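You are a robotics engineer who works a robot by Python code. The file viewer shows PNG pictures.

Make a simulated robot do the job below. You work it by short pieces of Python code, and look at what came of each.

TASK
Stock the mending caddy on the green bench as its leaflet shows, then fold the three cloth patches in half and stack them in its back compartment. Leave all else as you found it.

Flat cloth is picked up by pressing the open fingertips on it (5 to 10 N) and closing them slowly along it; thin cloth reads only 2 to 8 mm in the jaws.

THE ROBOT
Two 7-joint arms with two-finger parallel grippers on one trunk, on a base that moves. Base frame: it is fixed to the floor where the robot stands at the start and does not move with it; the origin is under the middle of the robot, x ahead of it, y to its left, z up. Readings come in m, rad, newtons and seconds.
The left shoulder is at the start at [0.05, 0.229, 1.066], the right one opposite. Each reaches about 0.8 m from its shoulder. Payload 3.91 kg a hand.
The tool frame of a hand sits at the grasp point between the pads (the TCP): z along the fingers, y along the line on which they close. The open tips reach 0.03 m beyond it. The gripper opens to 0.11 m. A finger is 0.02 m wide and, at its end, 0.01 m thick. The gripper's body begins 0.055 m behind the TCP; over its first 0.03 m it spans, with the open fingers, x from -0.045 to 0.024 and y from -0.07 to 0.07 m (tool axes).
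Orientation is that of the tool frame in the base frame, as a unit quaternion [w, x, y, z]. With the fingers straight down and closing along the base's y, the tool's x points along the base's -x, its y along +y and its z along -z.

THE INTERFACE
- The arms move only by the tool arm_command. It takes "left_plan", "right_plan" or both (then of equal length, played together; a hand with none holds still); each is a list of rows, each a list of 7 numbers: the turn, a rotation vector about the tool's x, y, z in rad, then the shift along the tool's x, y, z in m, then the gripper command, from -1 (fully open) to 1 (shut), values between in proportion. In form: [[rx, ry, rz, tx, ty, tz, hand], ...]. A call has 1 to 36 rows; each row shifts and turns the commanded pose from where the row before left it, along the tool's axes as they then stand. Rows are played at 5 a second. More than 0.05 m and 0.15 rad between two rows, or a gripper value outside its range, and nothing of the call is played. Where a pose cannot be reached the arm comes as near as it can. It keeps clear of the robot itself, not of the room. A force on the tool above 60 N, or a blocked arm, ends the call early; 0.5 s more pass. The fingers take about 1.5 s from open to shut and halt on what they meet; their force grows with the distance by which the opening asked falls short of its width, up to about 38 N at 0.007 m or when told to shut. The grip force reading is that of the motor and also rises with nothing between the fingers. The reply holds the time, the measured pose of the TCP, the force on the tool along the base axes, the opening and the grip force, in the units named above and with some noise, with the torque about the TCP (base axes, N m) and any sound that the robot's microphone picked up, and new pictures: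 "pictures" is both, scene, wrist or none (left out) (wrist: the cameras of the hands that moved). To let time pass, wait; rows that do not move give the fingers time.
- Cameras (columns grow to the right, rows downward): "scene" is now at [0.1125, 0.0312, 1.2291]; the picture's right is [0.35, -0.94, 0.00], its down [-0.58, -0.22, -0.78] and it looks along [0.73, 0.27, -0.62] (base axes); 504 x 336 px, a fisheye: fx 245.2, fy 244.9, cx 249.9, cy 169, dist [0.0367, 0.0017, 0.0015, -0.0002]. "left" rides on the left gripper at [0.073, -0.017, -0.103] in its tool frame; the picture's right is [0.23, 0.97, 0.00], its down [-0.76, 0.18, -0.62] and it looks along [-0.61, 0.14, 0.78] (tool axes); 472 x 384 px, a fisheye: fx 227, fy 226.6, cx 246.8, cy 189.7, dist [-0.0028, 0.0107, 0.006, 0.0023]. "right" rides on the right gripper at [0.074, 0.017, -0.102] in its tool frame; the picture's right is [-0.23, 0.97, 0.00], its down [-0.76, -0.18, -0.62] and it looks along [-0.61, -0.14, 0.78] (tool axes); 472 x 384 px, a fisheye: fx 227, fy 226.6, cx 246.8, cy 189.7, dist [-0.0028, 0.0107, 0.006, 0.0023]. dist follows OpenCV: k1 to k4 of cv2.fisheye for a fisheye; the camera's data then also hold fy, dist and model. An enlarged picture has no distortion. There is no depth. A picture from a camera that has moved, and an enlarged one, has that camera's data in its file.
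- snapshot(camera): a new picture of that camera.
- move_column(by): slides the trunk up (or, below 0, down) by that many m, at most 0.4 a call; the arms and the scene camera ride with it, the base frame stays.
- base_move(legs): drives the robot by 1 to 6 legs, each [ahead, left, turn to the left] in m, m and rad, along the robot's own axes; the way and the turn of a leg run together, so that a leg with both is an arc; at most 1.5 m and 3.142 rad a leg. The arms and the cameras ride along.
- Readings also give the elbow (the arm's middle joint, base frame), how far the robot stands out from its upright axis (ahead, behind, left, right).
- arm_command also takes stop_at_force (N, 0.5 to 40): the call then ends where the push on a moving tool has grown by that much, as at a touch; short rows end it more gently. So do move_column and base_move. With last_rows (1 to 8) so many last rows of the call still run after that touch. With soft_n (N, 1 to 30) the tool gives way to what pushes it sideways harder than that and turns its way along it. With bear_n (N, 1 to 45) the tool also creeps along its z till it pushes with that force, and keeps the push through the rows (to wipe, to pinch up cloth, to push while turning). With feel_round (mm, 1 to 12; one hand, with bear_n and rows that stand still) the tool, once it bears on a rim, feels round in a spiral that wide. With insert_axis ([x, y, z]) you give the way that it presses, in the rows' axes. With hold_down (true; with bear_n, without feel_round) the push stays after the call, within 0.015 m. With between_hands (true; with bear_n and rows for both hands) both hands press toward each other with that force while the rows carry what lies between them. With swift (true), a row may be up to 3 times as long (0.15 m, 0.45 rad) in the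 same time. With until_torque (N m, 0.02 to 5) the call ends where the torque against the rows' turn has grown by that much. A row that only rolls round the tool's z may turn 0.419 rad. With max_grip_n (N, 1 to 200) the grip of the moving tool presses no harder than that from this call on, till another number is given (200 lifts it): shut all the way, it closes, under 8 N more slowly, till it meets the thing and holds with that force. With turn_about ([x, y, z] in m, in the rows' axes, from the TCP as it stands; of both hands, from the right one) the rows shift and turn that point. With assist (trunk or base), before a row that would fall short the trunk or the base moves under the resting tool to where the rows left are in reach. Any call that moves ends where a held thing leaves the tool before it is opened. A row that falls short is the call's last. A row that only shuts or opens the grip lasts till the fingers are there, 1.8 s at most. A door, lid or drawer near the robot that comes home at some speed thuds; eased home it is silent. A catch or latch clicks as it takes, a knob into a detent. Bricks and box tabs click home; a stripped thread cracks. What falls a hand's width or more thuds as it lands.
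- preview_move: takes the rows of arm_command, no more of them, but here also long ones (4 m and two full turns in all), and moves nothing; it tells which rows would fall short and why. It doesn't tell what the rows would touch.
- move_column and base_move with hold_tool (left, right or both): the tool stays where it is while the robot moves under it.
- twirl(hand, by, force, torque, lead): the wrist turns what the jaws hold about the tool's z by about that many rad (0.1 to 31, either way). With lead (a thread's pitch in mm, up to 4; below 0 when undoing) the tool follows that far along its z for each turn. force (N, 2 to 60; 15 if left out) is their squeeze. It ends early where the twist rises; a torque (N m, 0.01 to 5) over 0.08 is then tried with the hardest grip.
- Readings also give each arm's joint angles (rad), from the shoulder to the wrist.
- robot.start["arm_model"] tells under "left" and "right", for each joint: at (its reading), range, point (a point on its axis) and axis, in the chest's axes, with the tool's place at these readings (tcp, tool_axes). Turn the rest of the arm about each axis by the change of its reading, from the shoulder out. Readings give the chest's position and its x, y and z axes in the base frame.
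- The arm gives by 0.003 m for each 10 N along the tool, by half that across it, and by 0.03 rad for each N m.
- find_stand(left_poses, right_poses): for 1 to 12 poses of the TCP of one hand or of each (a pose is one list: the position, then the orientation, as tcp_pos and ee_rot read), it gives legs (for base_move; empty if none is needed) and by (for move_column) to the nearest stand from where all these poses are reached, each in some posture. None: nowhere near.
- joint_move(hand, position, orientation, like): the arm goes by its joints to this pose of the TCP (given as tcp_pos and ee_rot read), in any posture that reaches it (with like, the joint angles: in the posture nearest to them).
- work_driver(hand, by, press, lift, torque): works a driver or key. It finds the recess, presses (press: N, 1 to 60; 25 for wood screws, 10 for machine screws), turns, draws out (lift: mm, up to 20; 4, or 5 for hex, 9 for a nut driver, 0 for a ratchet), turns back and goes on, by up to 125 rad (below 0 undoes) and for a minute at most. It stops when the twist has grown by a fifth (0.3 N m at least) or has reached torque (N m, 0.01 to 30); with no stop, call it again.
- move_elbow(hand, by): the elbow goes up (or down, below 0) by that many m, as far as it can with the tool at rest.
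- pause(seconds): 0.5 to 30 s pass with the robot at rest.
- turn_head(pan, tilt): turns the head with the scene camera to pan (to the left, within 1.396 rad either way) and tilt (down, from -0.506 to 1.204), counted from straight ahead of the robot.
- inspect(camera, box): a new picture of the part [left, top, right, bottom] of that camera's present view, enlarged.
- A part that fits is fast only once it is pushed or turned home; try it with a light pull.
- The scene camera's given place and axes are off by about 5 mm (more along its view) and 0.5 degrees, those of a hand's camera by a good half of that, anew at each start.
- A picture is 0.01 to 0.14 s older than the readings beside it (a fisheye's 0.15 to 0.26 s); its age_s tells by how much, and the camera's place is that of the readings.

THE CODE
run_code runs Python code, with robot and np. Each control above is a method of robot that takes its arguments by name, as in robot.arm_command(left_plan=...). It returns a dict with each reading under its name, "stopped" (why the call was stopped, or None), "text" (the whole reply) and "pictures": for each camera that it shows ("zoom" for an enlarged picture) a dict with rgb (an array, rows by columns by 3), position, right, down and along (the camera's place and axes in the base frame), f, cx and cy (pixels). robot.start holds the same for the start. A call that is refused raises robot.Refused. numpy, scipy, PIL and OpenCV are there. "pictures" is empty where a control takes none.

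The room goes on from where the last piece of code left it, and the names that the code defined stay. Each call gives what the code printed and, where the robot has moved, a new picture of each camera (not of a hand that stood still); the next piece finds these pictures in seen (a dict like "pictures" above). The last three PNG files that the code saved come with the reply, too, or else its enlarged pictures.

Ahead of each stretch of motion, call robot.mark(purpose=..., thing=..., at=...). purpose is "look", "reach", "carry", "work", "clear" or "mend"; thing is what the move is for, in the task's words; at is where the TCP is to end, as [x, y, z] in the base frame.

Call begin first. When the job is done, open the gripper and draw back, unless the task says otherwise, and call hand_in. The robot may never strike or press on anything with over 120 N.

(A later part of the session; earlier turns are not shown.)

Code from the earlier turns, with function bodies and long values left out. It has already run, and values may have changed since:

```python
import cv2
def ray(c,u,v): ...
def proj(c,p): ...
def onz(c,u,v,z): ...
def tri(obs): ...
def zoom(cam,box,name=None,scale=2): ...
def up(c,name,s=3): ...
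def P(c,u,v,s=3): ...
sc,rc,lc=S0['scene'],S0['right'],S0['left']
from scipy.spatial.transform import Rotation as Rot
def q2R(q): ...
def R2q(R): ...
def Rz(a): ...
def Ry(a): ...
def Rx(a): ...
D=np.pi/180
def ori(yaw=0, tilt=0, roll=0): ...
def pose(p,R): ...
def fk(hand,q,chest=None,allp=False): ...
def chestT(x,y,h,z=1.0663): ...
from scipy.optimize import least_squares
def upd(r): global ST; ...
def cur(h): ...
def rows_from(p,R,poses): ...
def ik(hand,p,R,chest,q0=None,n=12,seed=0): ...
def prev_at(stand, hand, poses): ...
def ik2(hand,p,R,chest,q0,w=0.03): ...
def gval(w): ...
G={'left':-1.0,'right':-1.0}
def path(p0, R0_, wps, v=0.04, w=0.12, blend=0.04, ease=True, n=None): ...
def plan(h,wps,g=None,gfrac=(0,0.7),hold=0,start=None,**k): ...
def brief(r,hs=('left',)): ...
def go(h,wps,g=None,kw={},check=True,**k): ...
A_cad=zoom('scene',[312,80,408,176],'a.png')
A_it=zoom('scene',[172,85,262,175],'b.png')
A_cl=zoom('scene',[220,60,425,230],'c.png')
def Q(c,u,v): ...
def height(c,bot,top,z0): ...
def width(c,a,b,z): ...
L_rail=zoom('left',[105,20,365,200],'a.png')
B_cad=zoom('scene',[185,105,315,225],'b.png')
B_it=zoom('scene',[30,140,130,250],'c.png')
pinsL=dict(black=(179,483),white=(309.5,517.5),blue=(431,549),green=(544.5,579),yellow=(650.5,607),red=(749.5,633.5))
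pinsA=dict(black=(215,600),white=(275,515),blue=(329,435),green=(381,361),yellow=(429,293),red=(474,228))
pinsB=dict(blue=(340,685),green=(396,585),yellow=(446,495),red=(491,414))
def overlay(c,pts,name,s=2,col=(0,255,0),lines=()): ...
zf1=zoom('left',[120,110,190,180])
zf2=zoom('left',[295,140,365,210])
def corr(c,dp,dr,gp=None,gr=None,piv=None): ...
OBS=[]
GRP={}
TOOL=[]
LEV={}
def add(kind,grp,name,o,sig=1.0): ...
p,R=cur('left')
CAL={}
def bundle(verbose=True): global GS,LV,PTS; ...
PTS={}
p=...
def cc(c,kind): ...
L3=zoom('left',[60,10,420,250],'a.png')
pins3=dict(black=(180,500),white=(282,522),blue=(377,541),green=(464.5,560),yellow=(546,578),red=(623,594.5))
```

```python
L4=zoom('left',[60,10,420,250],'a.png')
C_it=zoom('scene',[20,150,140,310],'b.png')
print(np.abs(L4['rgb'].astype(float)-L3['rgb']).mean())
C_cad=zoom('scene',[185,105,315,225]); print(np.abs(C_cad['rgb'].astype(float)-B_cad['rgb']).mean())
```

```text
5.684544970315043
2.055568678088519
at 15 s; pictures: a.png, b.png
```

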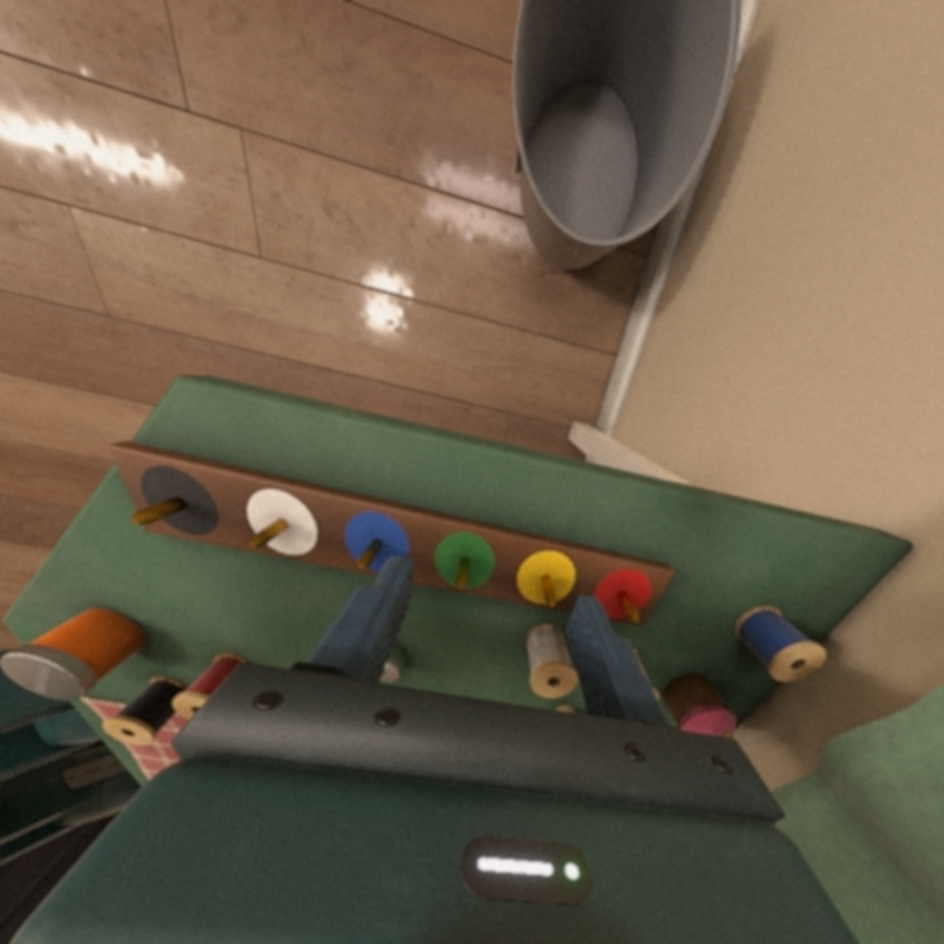

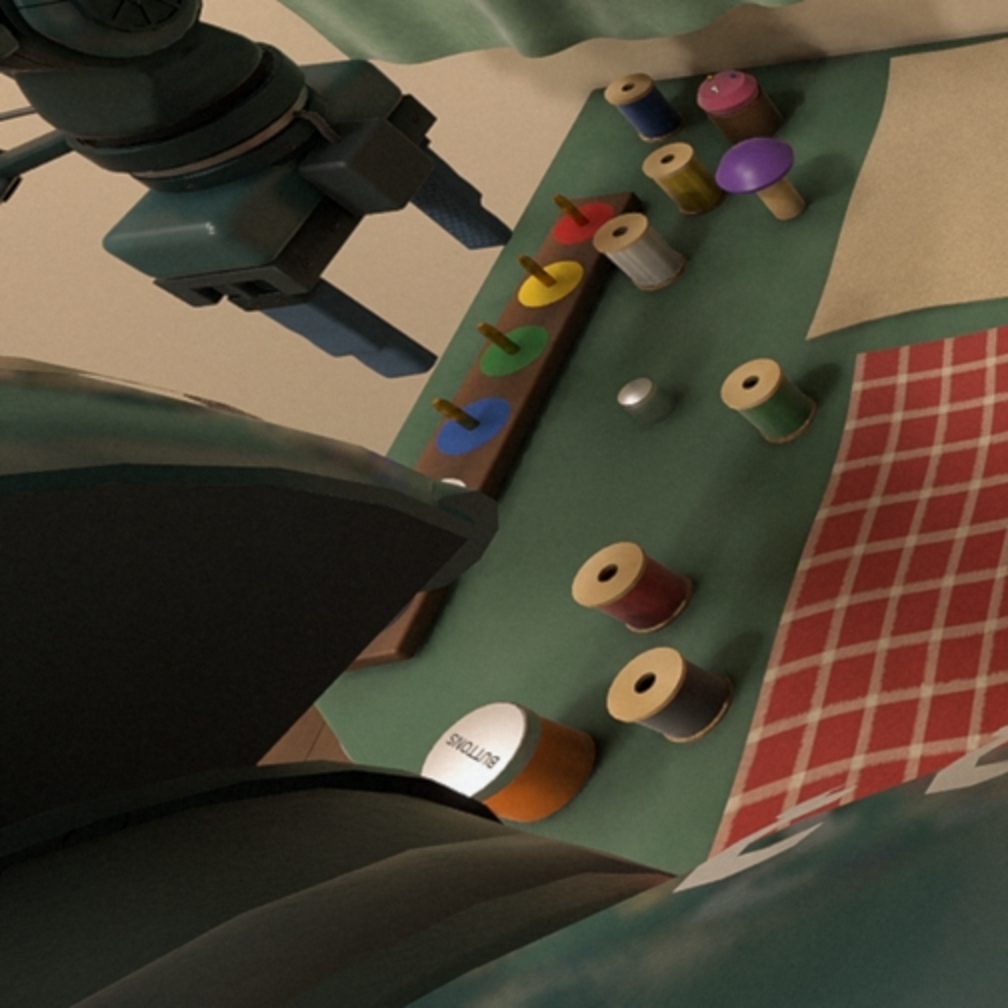

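```python
robot.mark(purpose='reach',thing='spool rail',at=[0.7842,0.3537,0.802])
r=go('left',[([0.7842,0.3537,0.840],ori(-92.2,0)),([0.7842,0.3537,0.802],ori(-92.2,0))],v=0.018,blend=0.008)
L5=zoom('left',[40,40,420,280],'a.png')
L5b=zoom('left',[140,90,340,250],'b.png')
```

```text
left t 16.5 p [0.7855, 0.3534, 0.8274] z [-0.04  -0.002 -0.999] y [ 0.999 -0.034 -0.04 ] F [1.9, 0.6, 54.4] T [-0.03, 2.05, 0.03] open 0.0722 0.0 q [0.881, 1.78, -1.449, 1.566, 1.747, -1.063, -1.422]
["left joints allow a turn about the tool's z of: [1.571, -4.363]"]
at 16 s; pictures: scene, left, a.png, b.png
```

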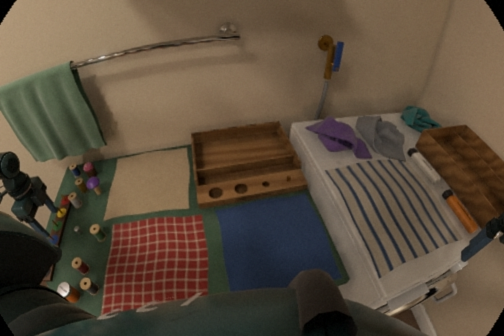

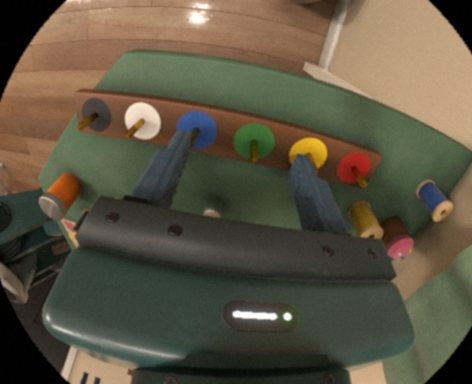

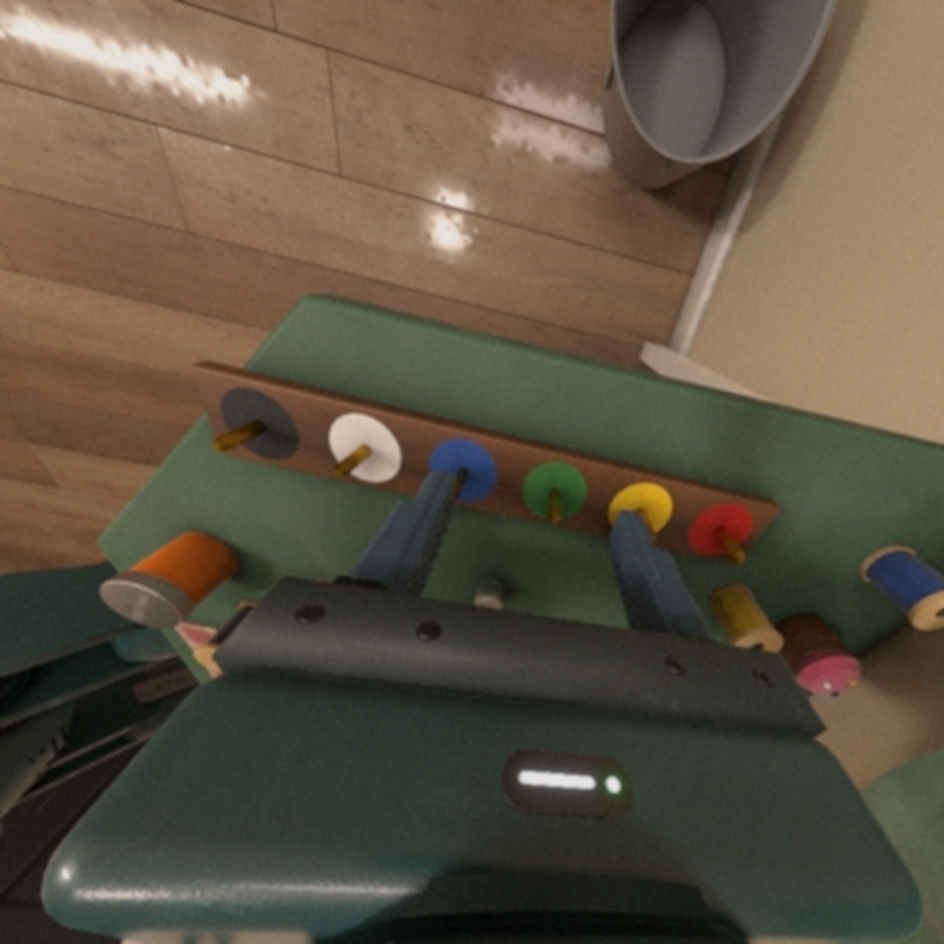

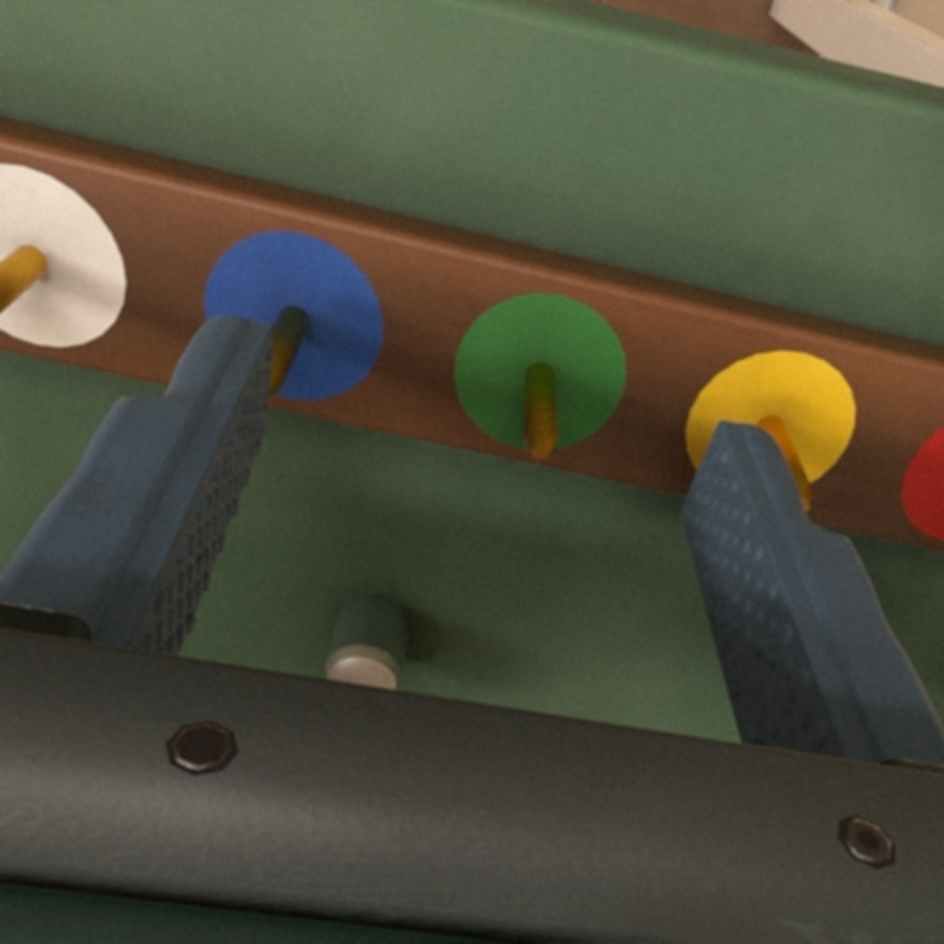

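```python
robot.mark(purpose='mend',thing='spool rail',at=[0.7842,0.3537,0.84])
r=upd(robot.arm_command(left_plan=[[0,0,0,0,0,-d,G['left']] for d in (0.008,0.012,0.012,0.006)])); brief(r)
pins5=dict(black=(260,423),white=(365,447),blue=(463,470),green=(555,490),yellow=(640,510),red=(721,530))
for n in pins5: print(n,onz(*Q(cc(L5,'left'),*pins5[n]),0.768))
L6=zoom('left',[40,10,420,250],'a.png')
C_it=zoom('scene',[20,150,140,310],'b.png')
```

```text
left t 17.6 p [0.7839, 0.3536, 0.8397] z [-0.003 -0.003 -1.   ] y [ 0.999 -0.04  -0.003] F [-0.1, 0.3, -0.1] T [-0.04, -0.01, -0.01] open 0.0722 0.0 q [0.885, 1.838, -1.428, 1.635, 1.731, -1.044, -1.403]
["left joints allow a turn about the tool's z of: [1.571, -4.363]"]
black [0.6486 0.3555 0.768 ]
white [0.6969 0.3538 0.768 ]
blue [0.7449 0.3519 0.768 ]
green [0.7927 0.3508 0.768 ]
yellow [0.8396 0.3489 0.768 ]
red [0.8874 0.3464 0.768 ]
at 18 s; pictures: scene, right, left, a.png, b.png
```

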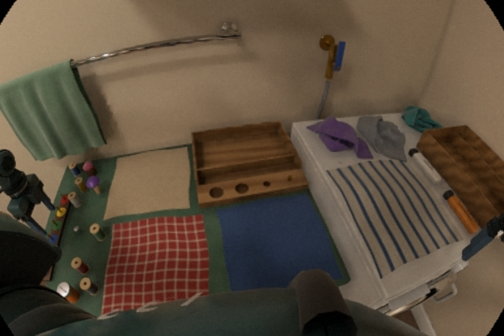

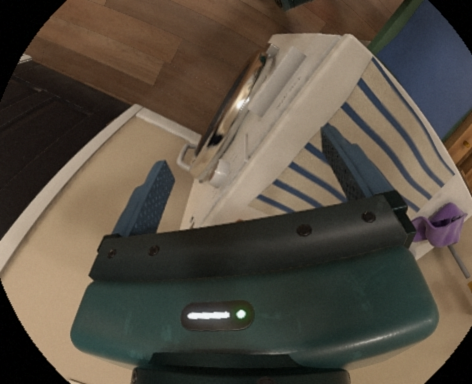

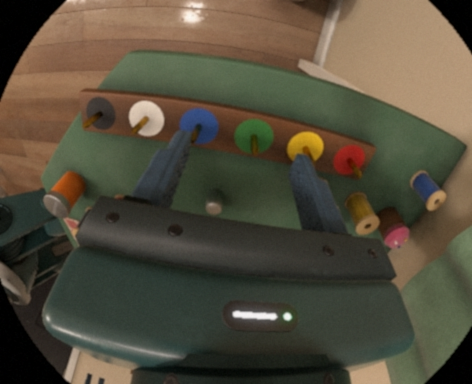

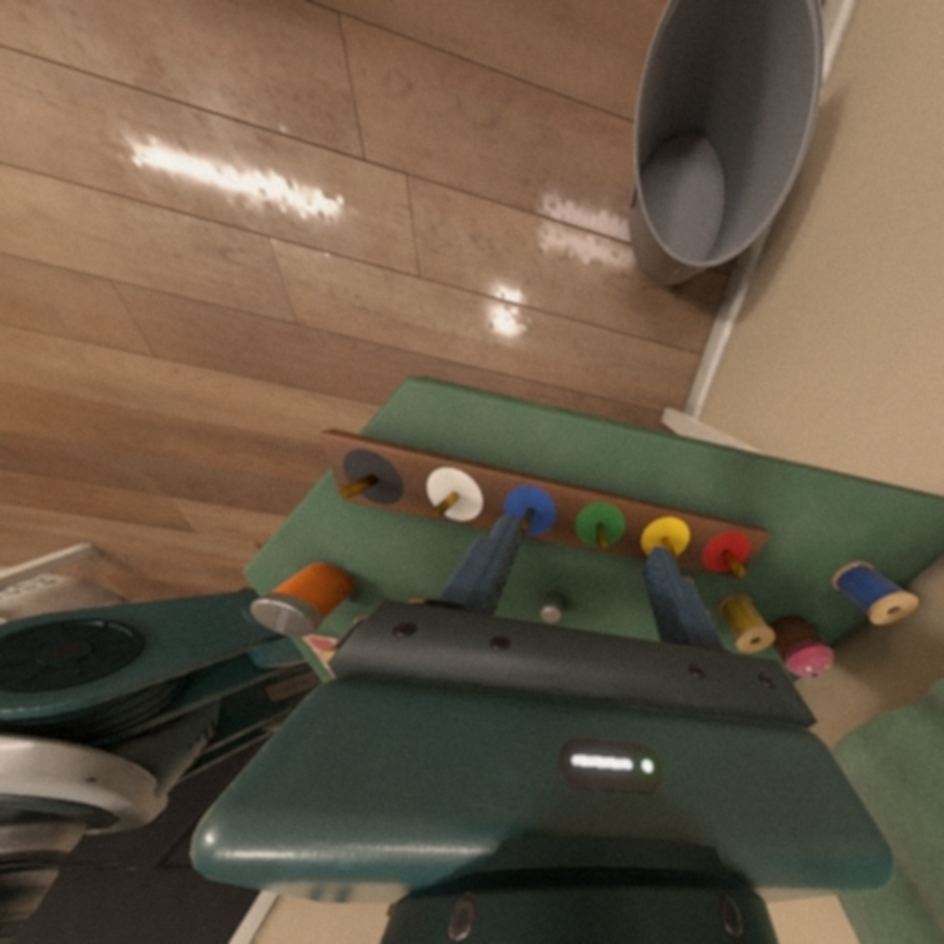

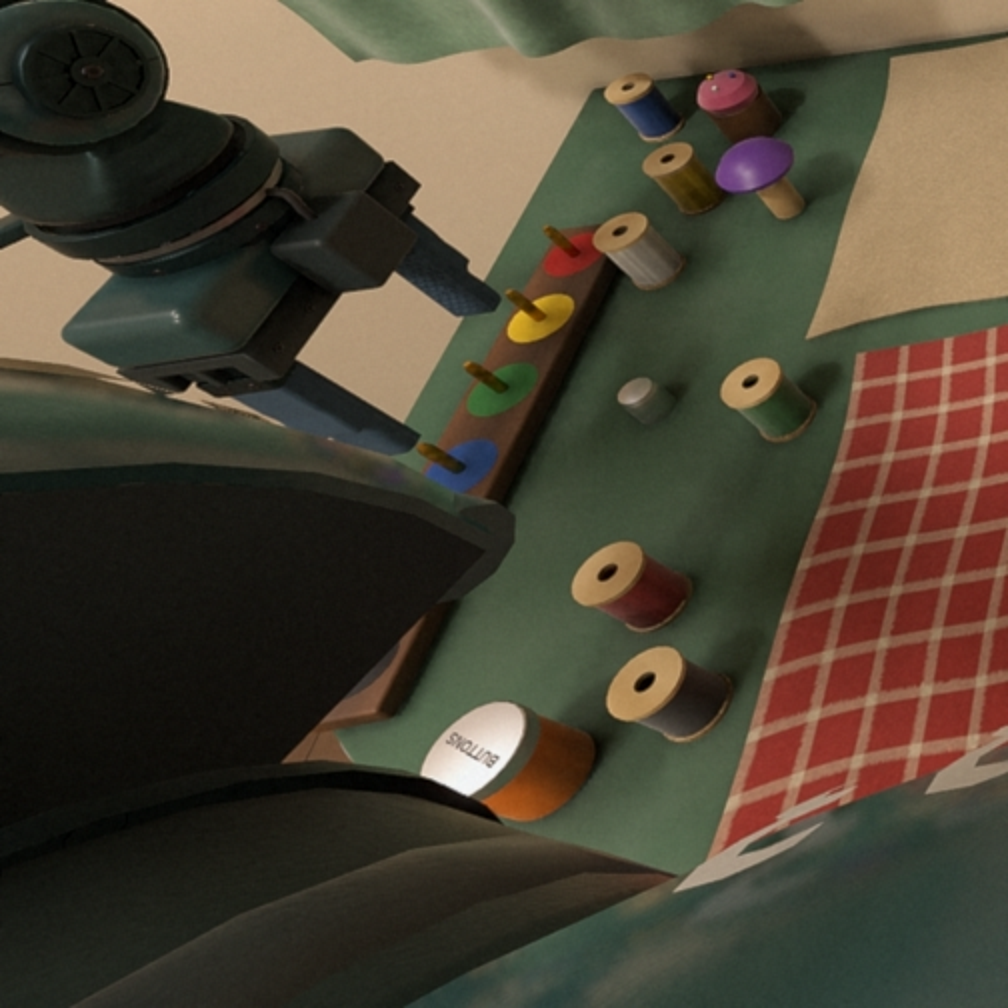

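```python
def discs(c,z=0.768,guess=None):
    # centres of the coloured discs by colour segmentation in a top-down rectified view
    out={}
    for n,gp in guess.items():
        xs=np.arange(-0.024,0.024,0.0003); X,Y=np.meshgrid(gp[0]+xs,gp[1]+xs)
        Pn=np.stack([X,Y,np.full_like(X,z)],-1)-c['position']
        u=c['cx']+c['f']*(Pn@c['right'])/(Pn@c['along']); v=c['cy']+c['f']*(Pn@c['down'])/(Pn@c['along'])
        out[n]=cv2.remap(c['rgb'],u.astype('f'),v.astype('f'),cv2.INTER_CUBIC)
    return out
pins6=dict(black=(373,476),white=(454,494),blue=(530,510),green=(600,525),yellow=(666,539),red=(726,552))
for n in pins6: print(n,onz(*Q(cc(L6,'left'),*pins6[n]),0.768))
La=zoom('left',[110,80,390,200],'a.png')
r=upd(robot.pause(seconds=1.0))
Lb=zoom('left',[110,80,390,200],'b.png')
g1=cv2.cvtColor(La['rgb'],cv2.COLOR_RGB2GRAY).astype('f'); g2=cv2.cvtColor(Lb['rgb'],cv2.COLOR_RGB2GRAY).astype('f')
print(cv2.phaseCorrelate(g1[170:250,20:160],g2[170:250,20:160]))
```

```text
black [0.6489 0.355  0.768 ]
white [0.6968 0.3526 0.768 ]
blue [0.7454 0.3509 0.768 ]
green [0.7935 0.349  0.768 ]
yellow [0.8422 0.3471 0.768 ]
red [0.8895 0.3451 0.768 ]
((-0.9600640097853272, -1.4849262135580688), 0.9531701250208748)
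at 19 s; pictures: scene, a.png, b.png
```

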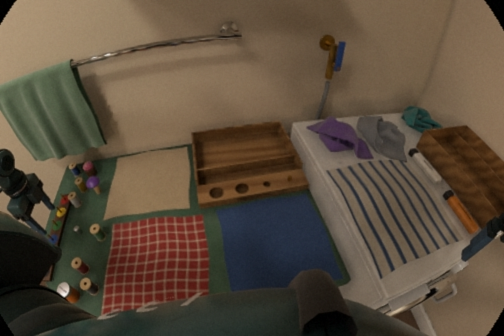

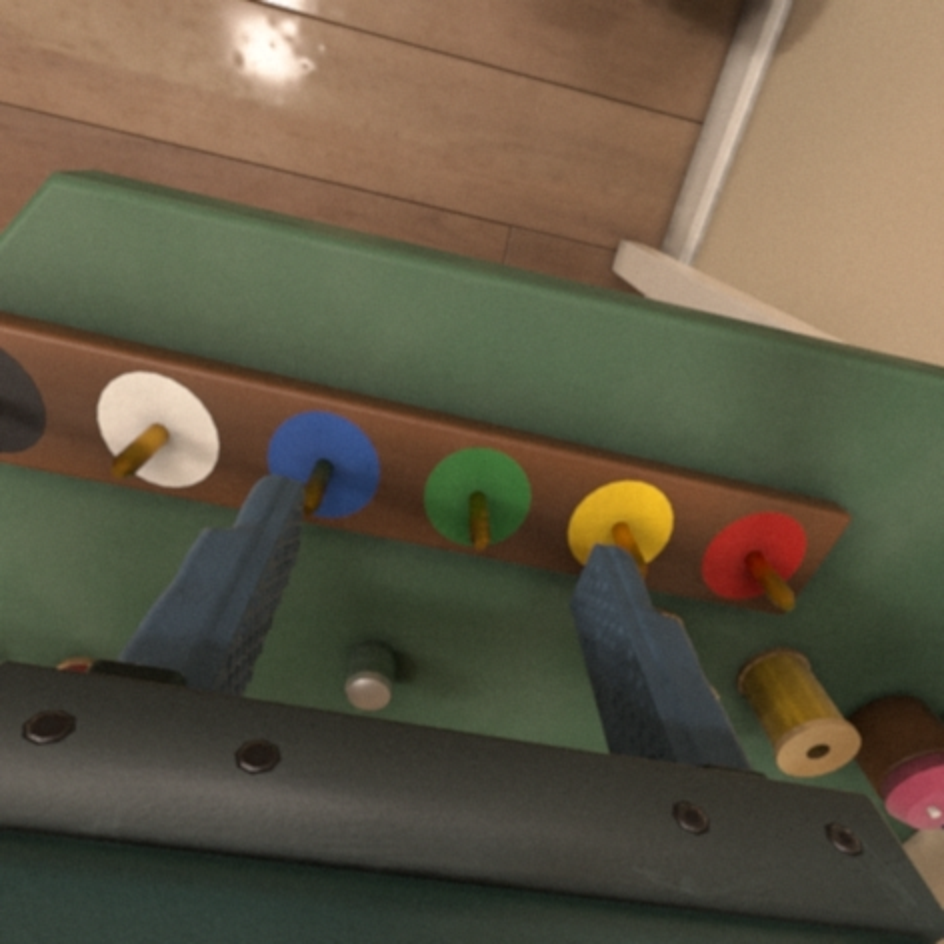

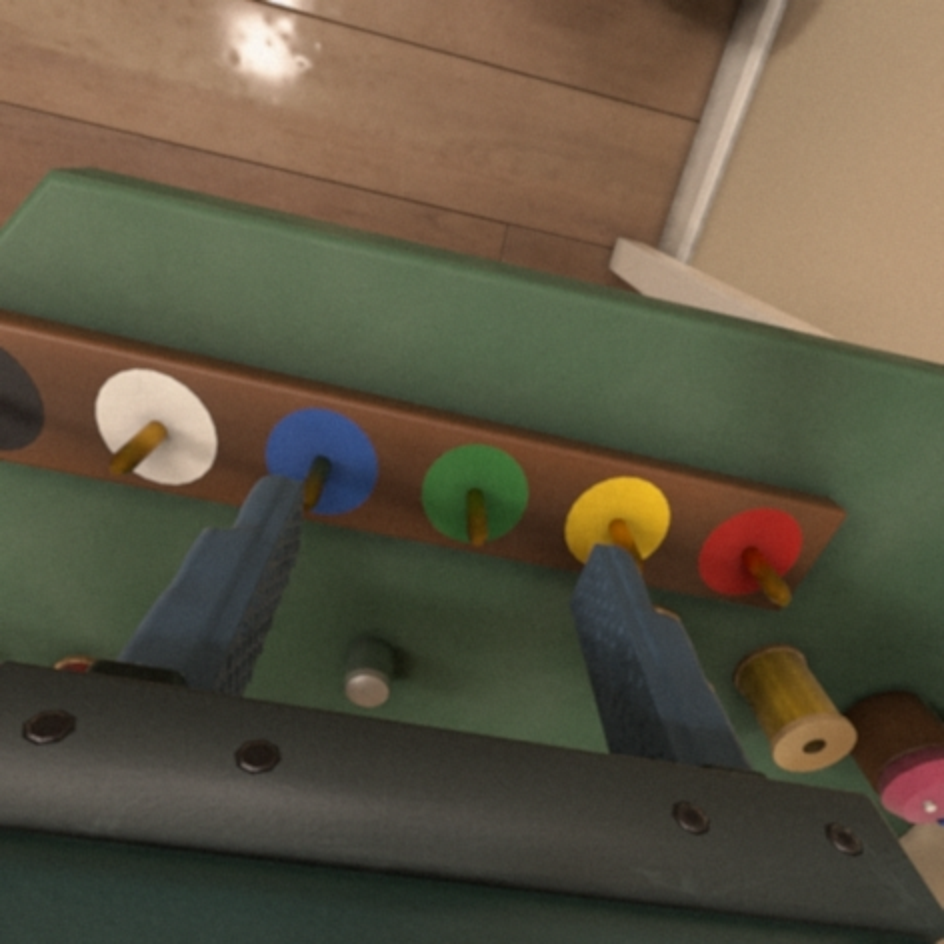

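```python
pb={n:onz(*Q(cc(Lb,'left'),*uv),0.768) for n,uv in dict(white=(156,426),blue=(322,461),green=(475,492),yellow=(617,524),red=(750,552)).items()}
print(pb)
m=(pb['blue']+pb['green'])/2; d=pb['red']-pb['white']; yaw=np.arctan2(d[1],d[0])/D-90; print(m,yaw)
robot.mark(purpose='reach',thing='spool rail',at=[m[0],m[1],0.803])
r=go('left',[([m[0],m[1],0.837],ori(yaw,0)),([m[0],m[1],0.803],ori(yaw,0))],v=0.008,blend=0.003,kw=dict(stop_at_force=5))
L7=zoom('left',[110,80,390,220],'a.png')
```

```text
{'white': array([0.6971, 0.3538, 0.768 ]), 'blue': array([0.7452, 0.3521, 0.768 ]), 'green': array([0.7928, 0.3508, 0.768 ]), 'yellow': array([0.8403, 0.3484, 0.768 ]), 'red': array([0.8878, 0.3466, 0.768 ])}
[0.769  0.3514 0.768 ] -92.15713870935006
left t 21.1 p [0.7693, 0.3516, 0.8028] z [-0.001 -0.004 -1.   ] y [ 0.999 -0.04  -0.001] F [-0.2, 0.5, -0.3] T [-0.07, -0.04, 0.0] open 0.0722 0.1 q [0.843, 1.812, -1.513, 1.646, 1.719, -0.915, -1.384]
["left joints allow a turn about the tool's z of: [1.571, -4.363]"]
at 21 s; pictures: scene, left, a.png
```

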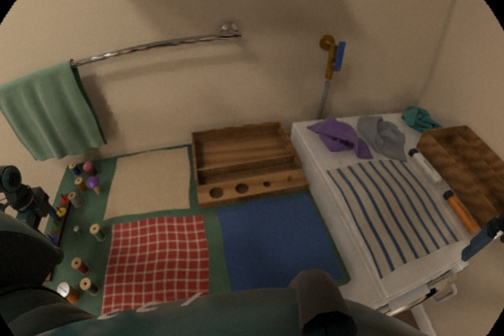

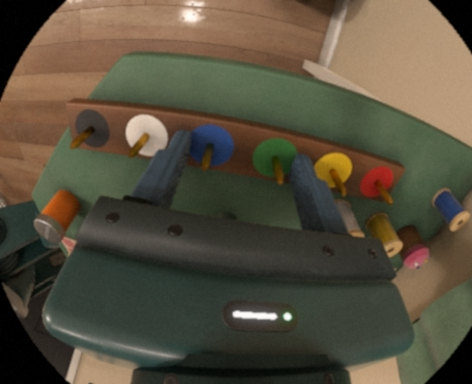

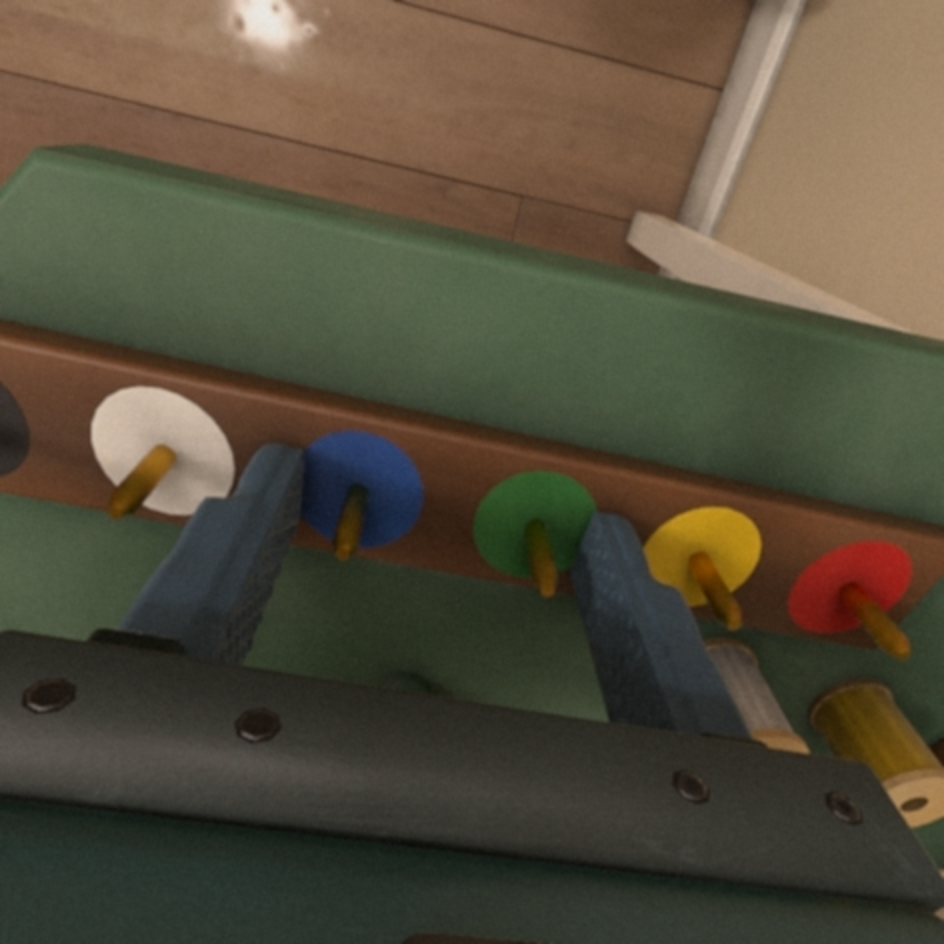

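```python
def grip(h,n,rows=1):
    r=upd(robot.arm_command(**{h+'_plan':[[0,0,0,0,0,0,1.0]]*rows},max_grip_n=n,pictures='none')); G[h]=1.0; brief(r,(h,)); return r
p7={n:tri([Q(cc(Lb,'left'),*a),Q(cc(L7,'left'),*b)])[0] for n,(a,b) in dict(white=((156,426),(161,450)),blue=((322,461),(360,489)),green=((475,492),(535,523)),yellow=((617,524),(702,556)),red=((750,552),(851,588))).items()}
print(p7)
r=grip('left',18)
L8=zoom('left',[50,80,270,220],'a.png'); L8b=zoom('left',[220,100,420,240],'b.png'); T8=cur('left')
```

```text
{'white': array([0.6967, 0.3532, 0.7665]), 'blue': array([0.7462, 0.3542, 0.772 ]), 'green': array([0.7928, 0.3509, 0.7681]), 'yellow': array([0.8398, 0.3498, 0.7699]), 'red': array([0.8874, 0.347 , 0.7686])}
left t 22.7 p [0.7691, 0.3514, 0.8028] z [ 0.     0.003 -1.   ] y [ 0.999 -0.04  -0.   ] F [-0.3, 0.2, 0.0] T [-0.05, -0.07, 0.01] open 0.0524 18.6 q [0.841, 1.813, -1.51, 1.651, 1.707, -0.913, -1.37]
["left joints allow a turn about the tool's z of: [1.571, -4.363]"]
at 23 s; pictures: scene, left, a.png, b.png
```

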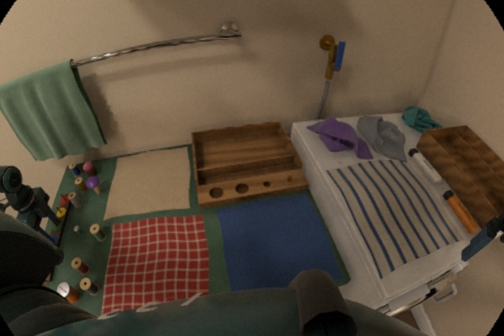

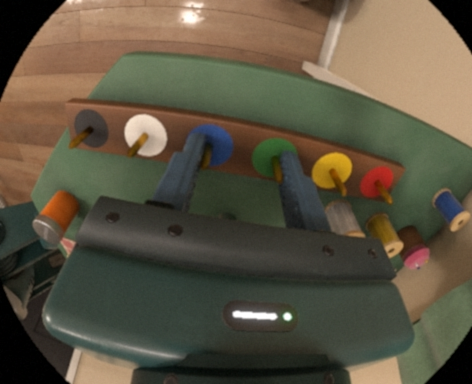

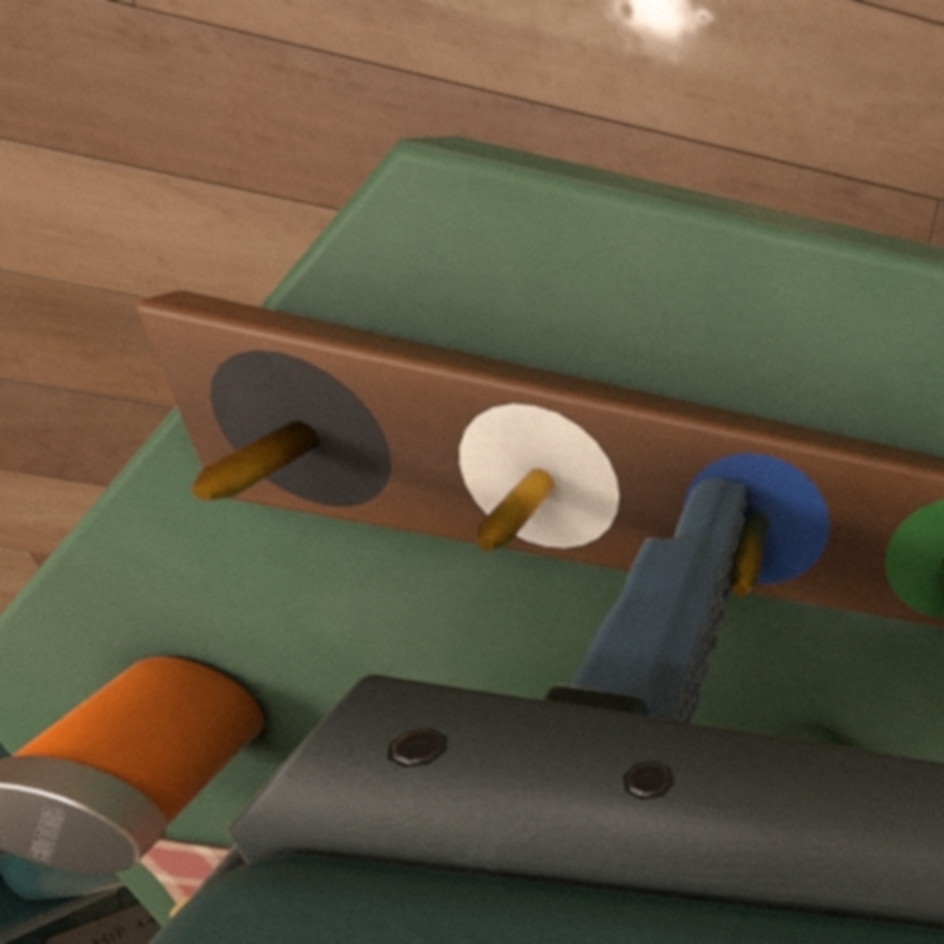

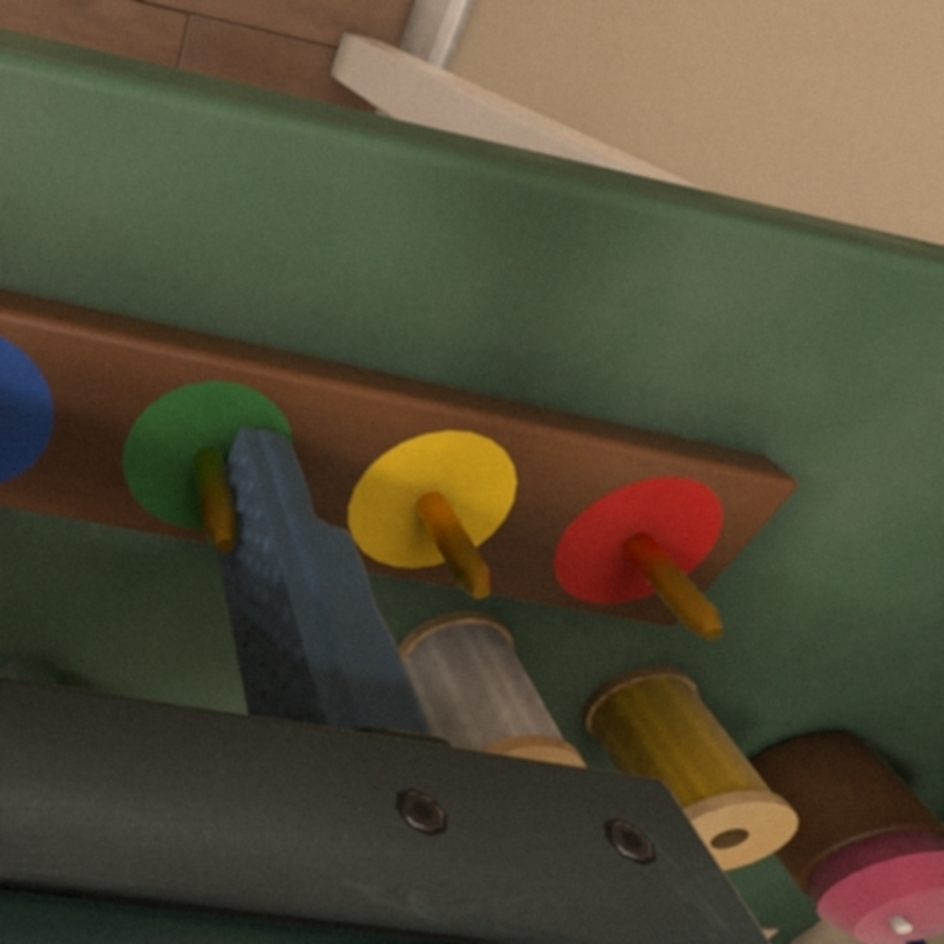

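```python
robot.mark(purpose='carry',thing='spool rail',at=[0.8616,-0.239,0.88])
p,R=cur('left')
r=go('left',[([p[0],p[1],0.893],R),([0.80,0.05,0.90],ori(-42,0)),([0.858,-0.239,0.885],ori(-0.8,0))],v=0.035,w=0.10,blend=0.04,hold=2)
L9=zoom('left',[40,20,260,200],'a.png'); L9b=zoom('left',[210,40,430,220],'b.png'); T9=cur('left')
D9=zoom('scene',[185,105,315,225],'c.png')
```

```text
left t 27.7 p [0.8591, -0.2387, 0.8862] z [-0.002 -0.002 -1.   ] y [ 0.012  1.    -0.002] F [-0.2, 0.1, -1.0] T [-0.01, -0.02, -0.01] open 0.0524 18.4 q [1.25, 0.279, -1.176, 1.105, 1.159, -1.688, 1.169]
["left joints allow a turn about the tool's z of: [4.189, -1.92]"]
at 28 s; pictures: scene, left, a.png, b.png, c.png
```

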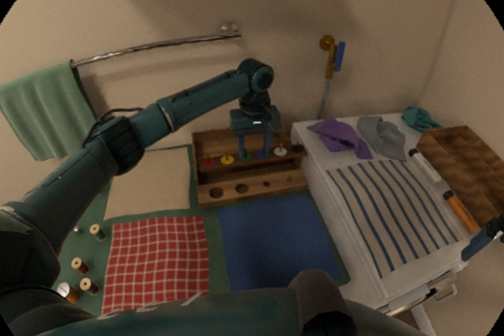

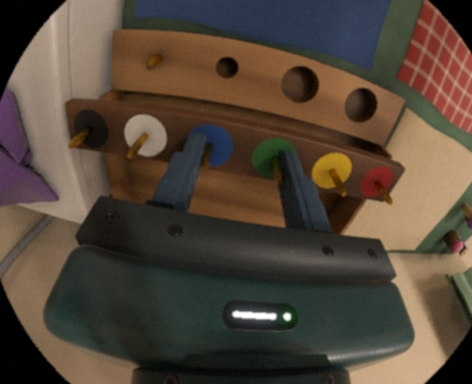

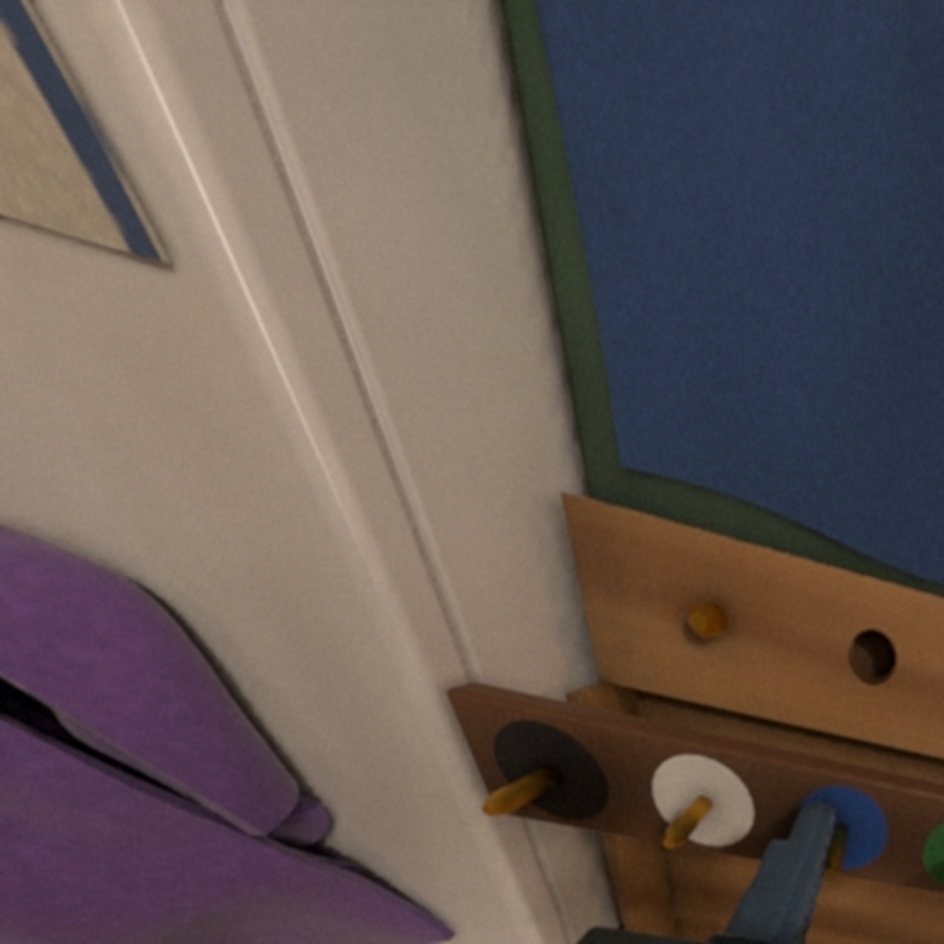

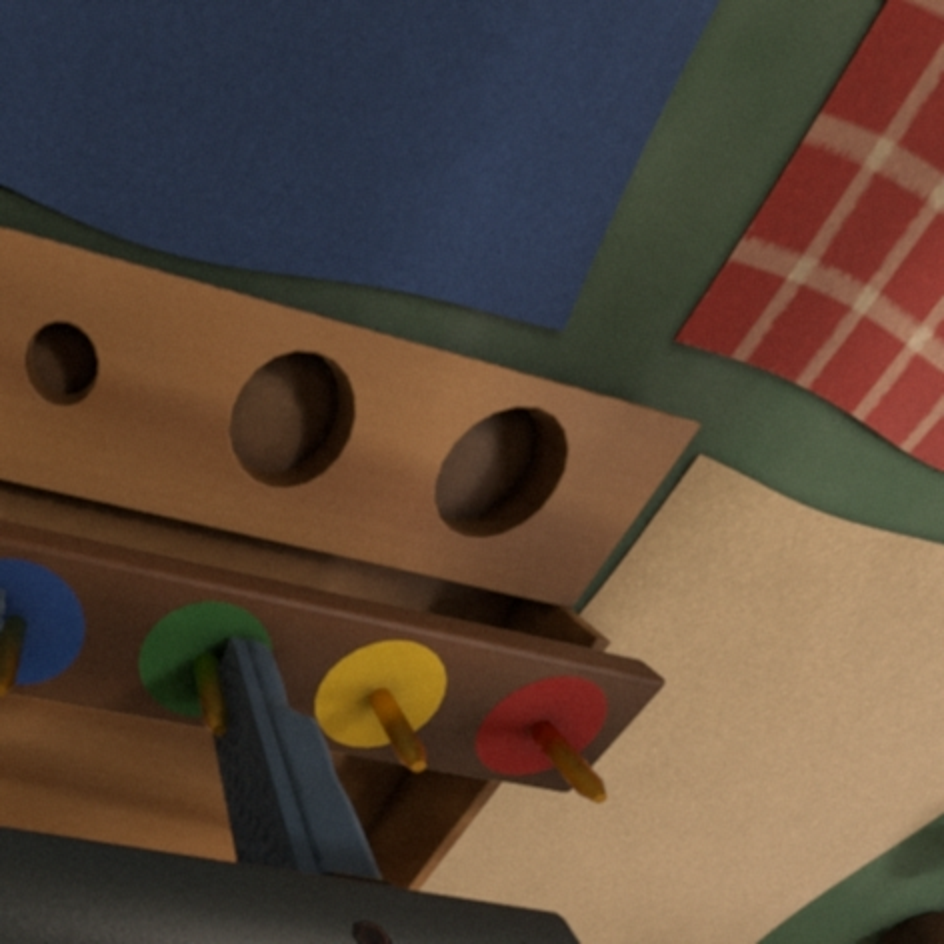

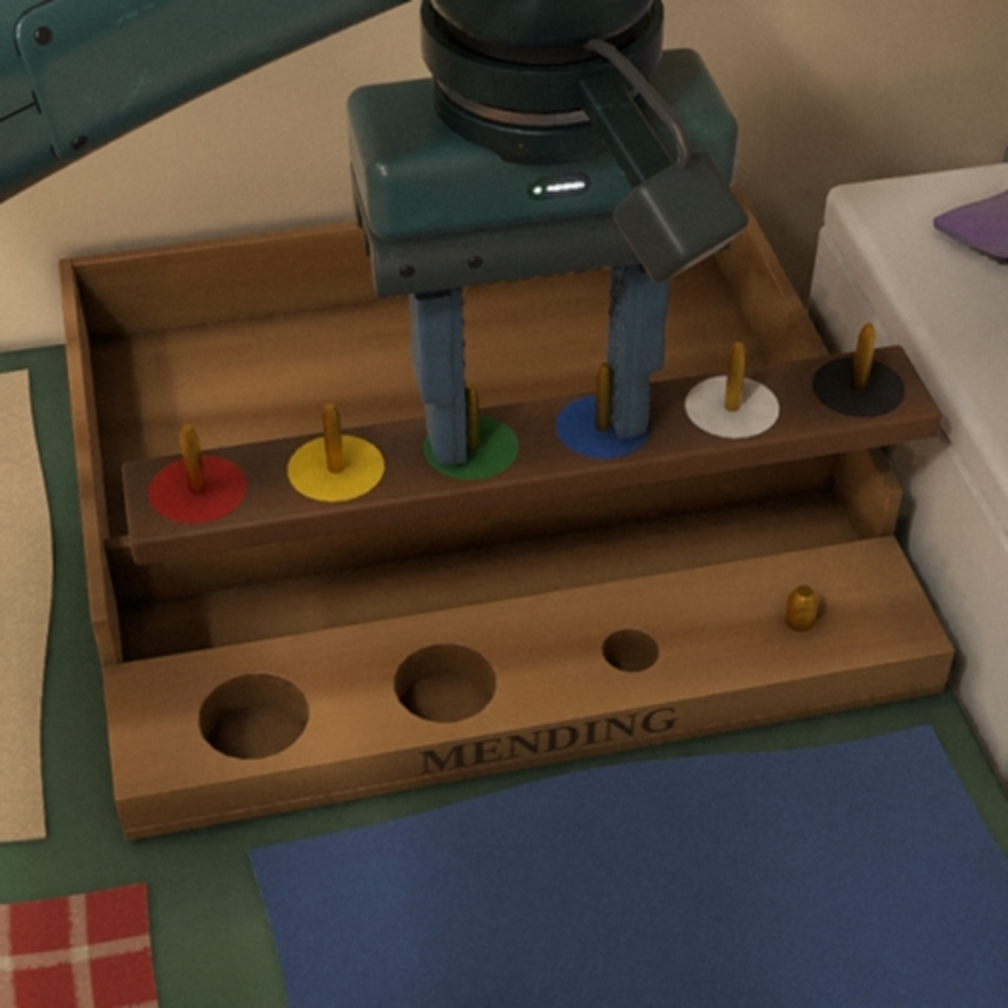

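```python
GRP['L9']=(T9[0],[.003]*3,[.006]*3); GRP['B9']=(np.array([.4,-.1,1.3]),[.0005]*3,[.001]*3)
for n,uv in dict(FR=(563,492),peg=(705,622),h3=(872,656),uBR=(620,466),H_black=(551,770),H_white=(703,800),H_cR=(447,691)).items(): add('left','L9',n,Q(L9,*uv),.7)
for n,uv in dict(h3=(62,363),h2=(292,418),h1=(501,471),FL=(700,423),uBL=(561,330),rBR=(677,341),bFR=(700,456),sBL=(571,606),wL=(609,642),H_yellow=(380,693),H_red=(541,725),H_cL=(664,682)).items(): add('left','L9',n,Q(L9b,*uv),.7)
for n,uv in dict(h1=(254,716),h2=(445,683),h3=(630,650),FR=(952,652),FL=(116,799),sBL=(103,665),sBR=(893,536),wL=(94,621),BL=(60,261),bFR=(46,838),rBR=(146,884),uBL=(248,851),H_red=(198,488),H_yellow=(336,467),H_white=(732,407),H_black=(859,386),H_cL=(131,545),H_cR=(941,413)).items(): add('scene','B9',n,Q(D9,*uv),.7)
bundle()
for n in PTS:
    if n[0]=='H' or n in ('h1','h2','h3','peg','FL','FR','sBL','sBR','wL','wR','dL','dR'): print(n,PTS[n])
```

```text
rms 0.493456329986144 tip [-0.0006 -0.0002  0.    ]
{'scene': (array([-0.0014,  0.0028,  0.0059]), array([ 0.0022, -0.0082, -0.0147])), 'left': (array([ 0.0023,  0.0006, -0.0029]), array([-0.0013,  0.0001,  0.0036])), 'right': (array([-0.0002,  0.001 , -0.0002]), array([-0.0017,  0.0004,  0.0013]))}
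{'A': array([-0.0001,  0.0019,  0.    ,  0.    , -0.    , -0.0018]), 'B': array([-0.,  0.,  0., -0., -0.,  0.]), 'L2': array([ 0.0012, -0.0004,  0.0007, -0.0021, -0.0013,  0.0011]), 'L0': array([-0.0013, -0.0025, -0.0002,  0.0019,  0.0008, -0.0063]), 'R0': array([ 0.0008, -0.0005,  0.0011,  0.0014, -0.0021, -0.001 ]), 'L9': array([-0.0017, -0.0016,  0.001 , -0.0053,  0.0011,  0.0014]), 'B9': array([ 0.    , -0.0002, -0.0002, -0.0001,  0.0002, -0.0008])}
{'cloth': np.float64(0.7584354301837164), 'div': np.float64(0.8017139096053743), 'railtop': np.float64(0.7692489120321875), 'spooltop': np.float64(0.7986285563881605), 'step': np.float64(0.7836071780307751), 'wall': np.float64(0.8070329442177979)}
[('B', 'peg', array([ 2. , -2.9]))]
FL [ 0.7874 -0.0807  0.7834]
FR [ 0.7863 -0.3796  0.7835]
H_black [ 0.8568 -0.3598  0.854 ]
H_cL [ 0.8398 -0.0991  0.8494]
H_cR [ 0.8384 -0.3839  0.8525]
H_red [ 0.8579 -0.1238  0.8522]
H_white [ 0.8573 -0.3125  0.8528]
H_yellow [ 0.8573 -0.1709  0.853 ]
dL [ 0.8873 -0.0885  0.8017]
dR [ 0.8875 -0.3709  0.8017]
h1 [ 0.8121 -0.1302  0.7837]
h2 [ 0.812  -0.1981  0.7837]
h3 [ 0.8125 -0.2662  0.7837]
peg [ 0.8147 -0.3331  0.7836]
sBL [ 0.8471 -0.0809  0.7836]
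sBR [ 0.8459 -0.3806  0.7836]
wL [ 0.8476 -0.0811  0.807 ]
wR [ 0.8473 -0.3803  0.8071]
at 28 s; pictures: none, as the robot has not moved
```

```python
p,R=cur('left')
def rel(h,dp,dR=None,n=None,hold=2,g=None,kw={},v=0.012):
    p,R=cur(h); R2=R if dR is None else dR@R
    rows=plan(h,[(p+np.array(dp),R2)],g=g,v=v,n=n,hold=hold)
    r=upd(robot.arm_command(**{h+'_plan':rows},**kw)); G[h]=rows[-1][6]; brief(r,(h,)); return r
r=rel('left',[0.0096,0.011,-0.028],v=0.01)
La=zoom('left',[45,40,185,180],'a.png'); Lb=zoom('left',[295,80,435,220],'b.png'); T10=cur('left')
D10=zoom('scene',[185,105,315,225],'c.png')
```

```text
left t 29.1 p [0.868, -0.2276, 0.8584] z [-0.002 -0.002 -1.   ] y [ 0.014  1.    -0.002] F [-0.3, 0.3, -1.0] T [-0.05, -0.03, 0.01] open 0.0524 18.3 q [1.21, 0.295, -1.183, 1.073, 1.138, -1.635, 1.124]
["left joints allow a turn about the tool's z of: [4.189, -1.92]"]
at 29 s; pictures: scene, left, a.png, b.png, c.png
```

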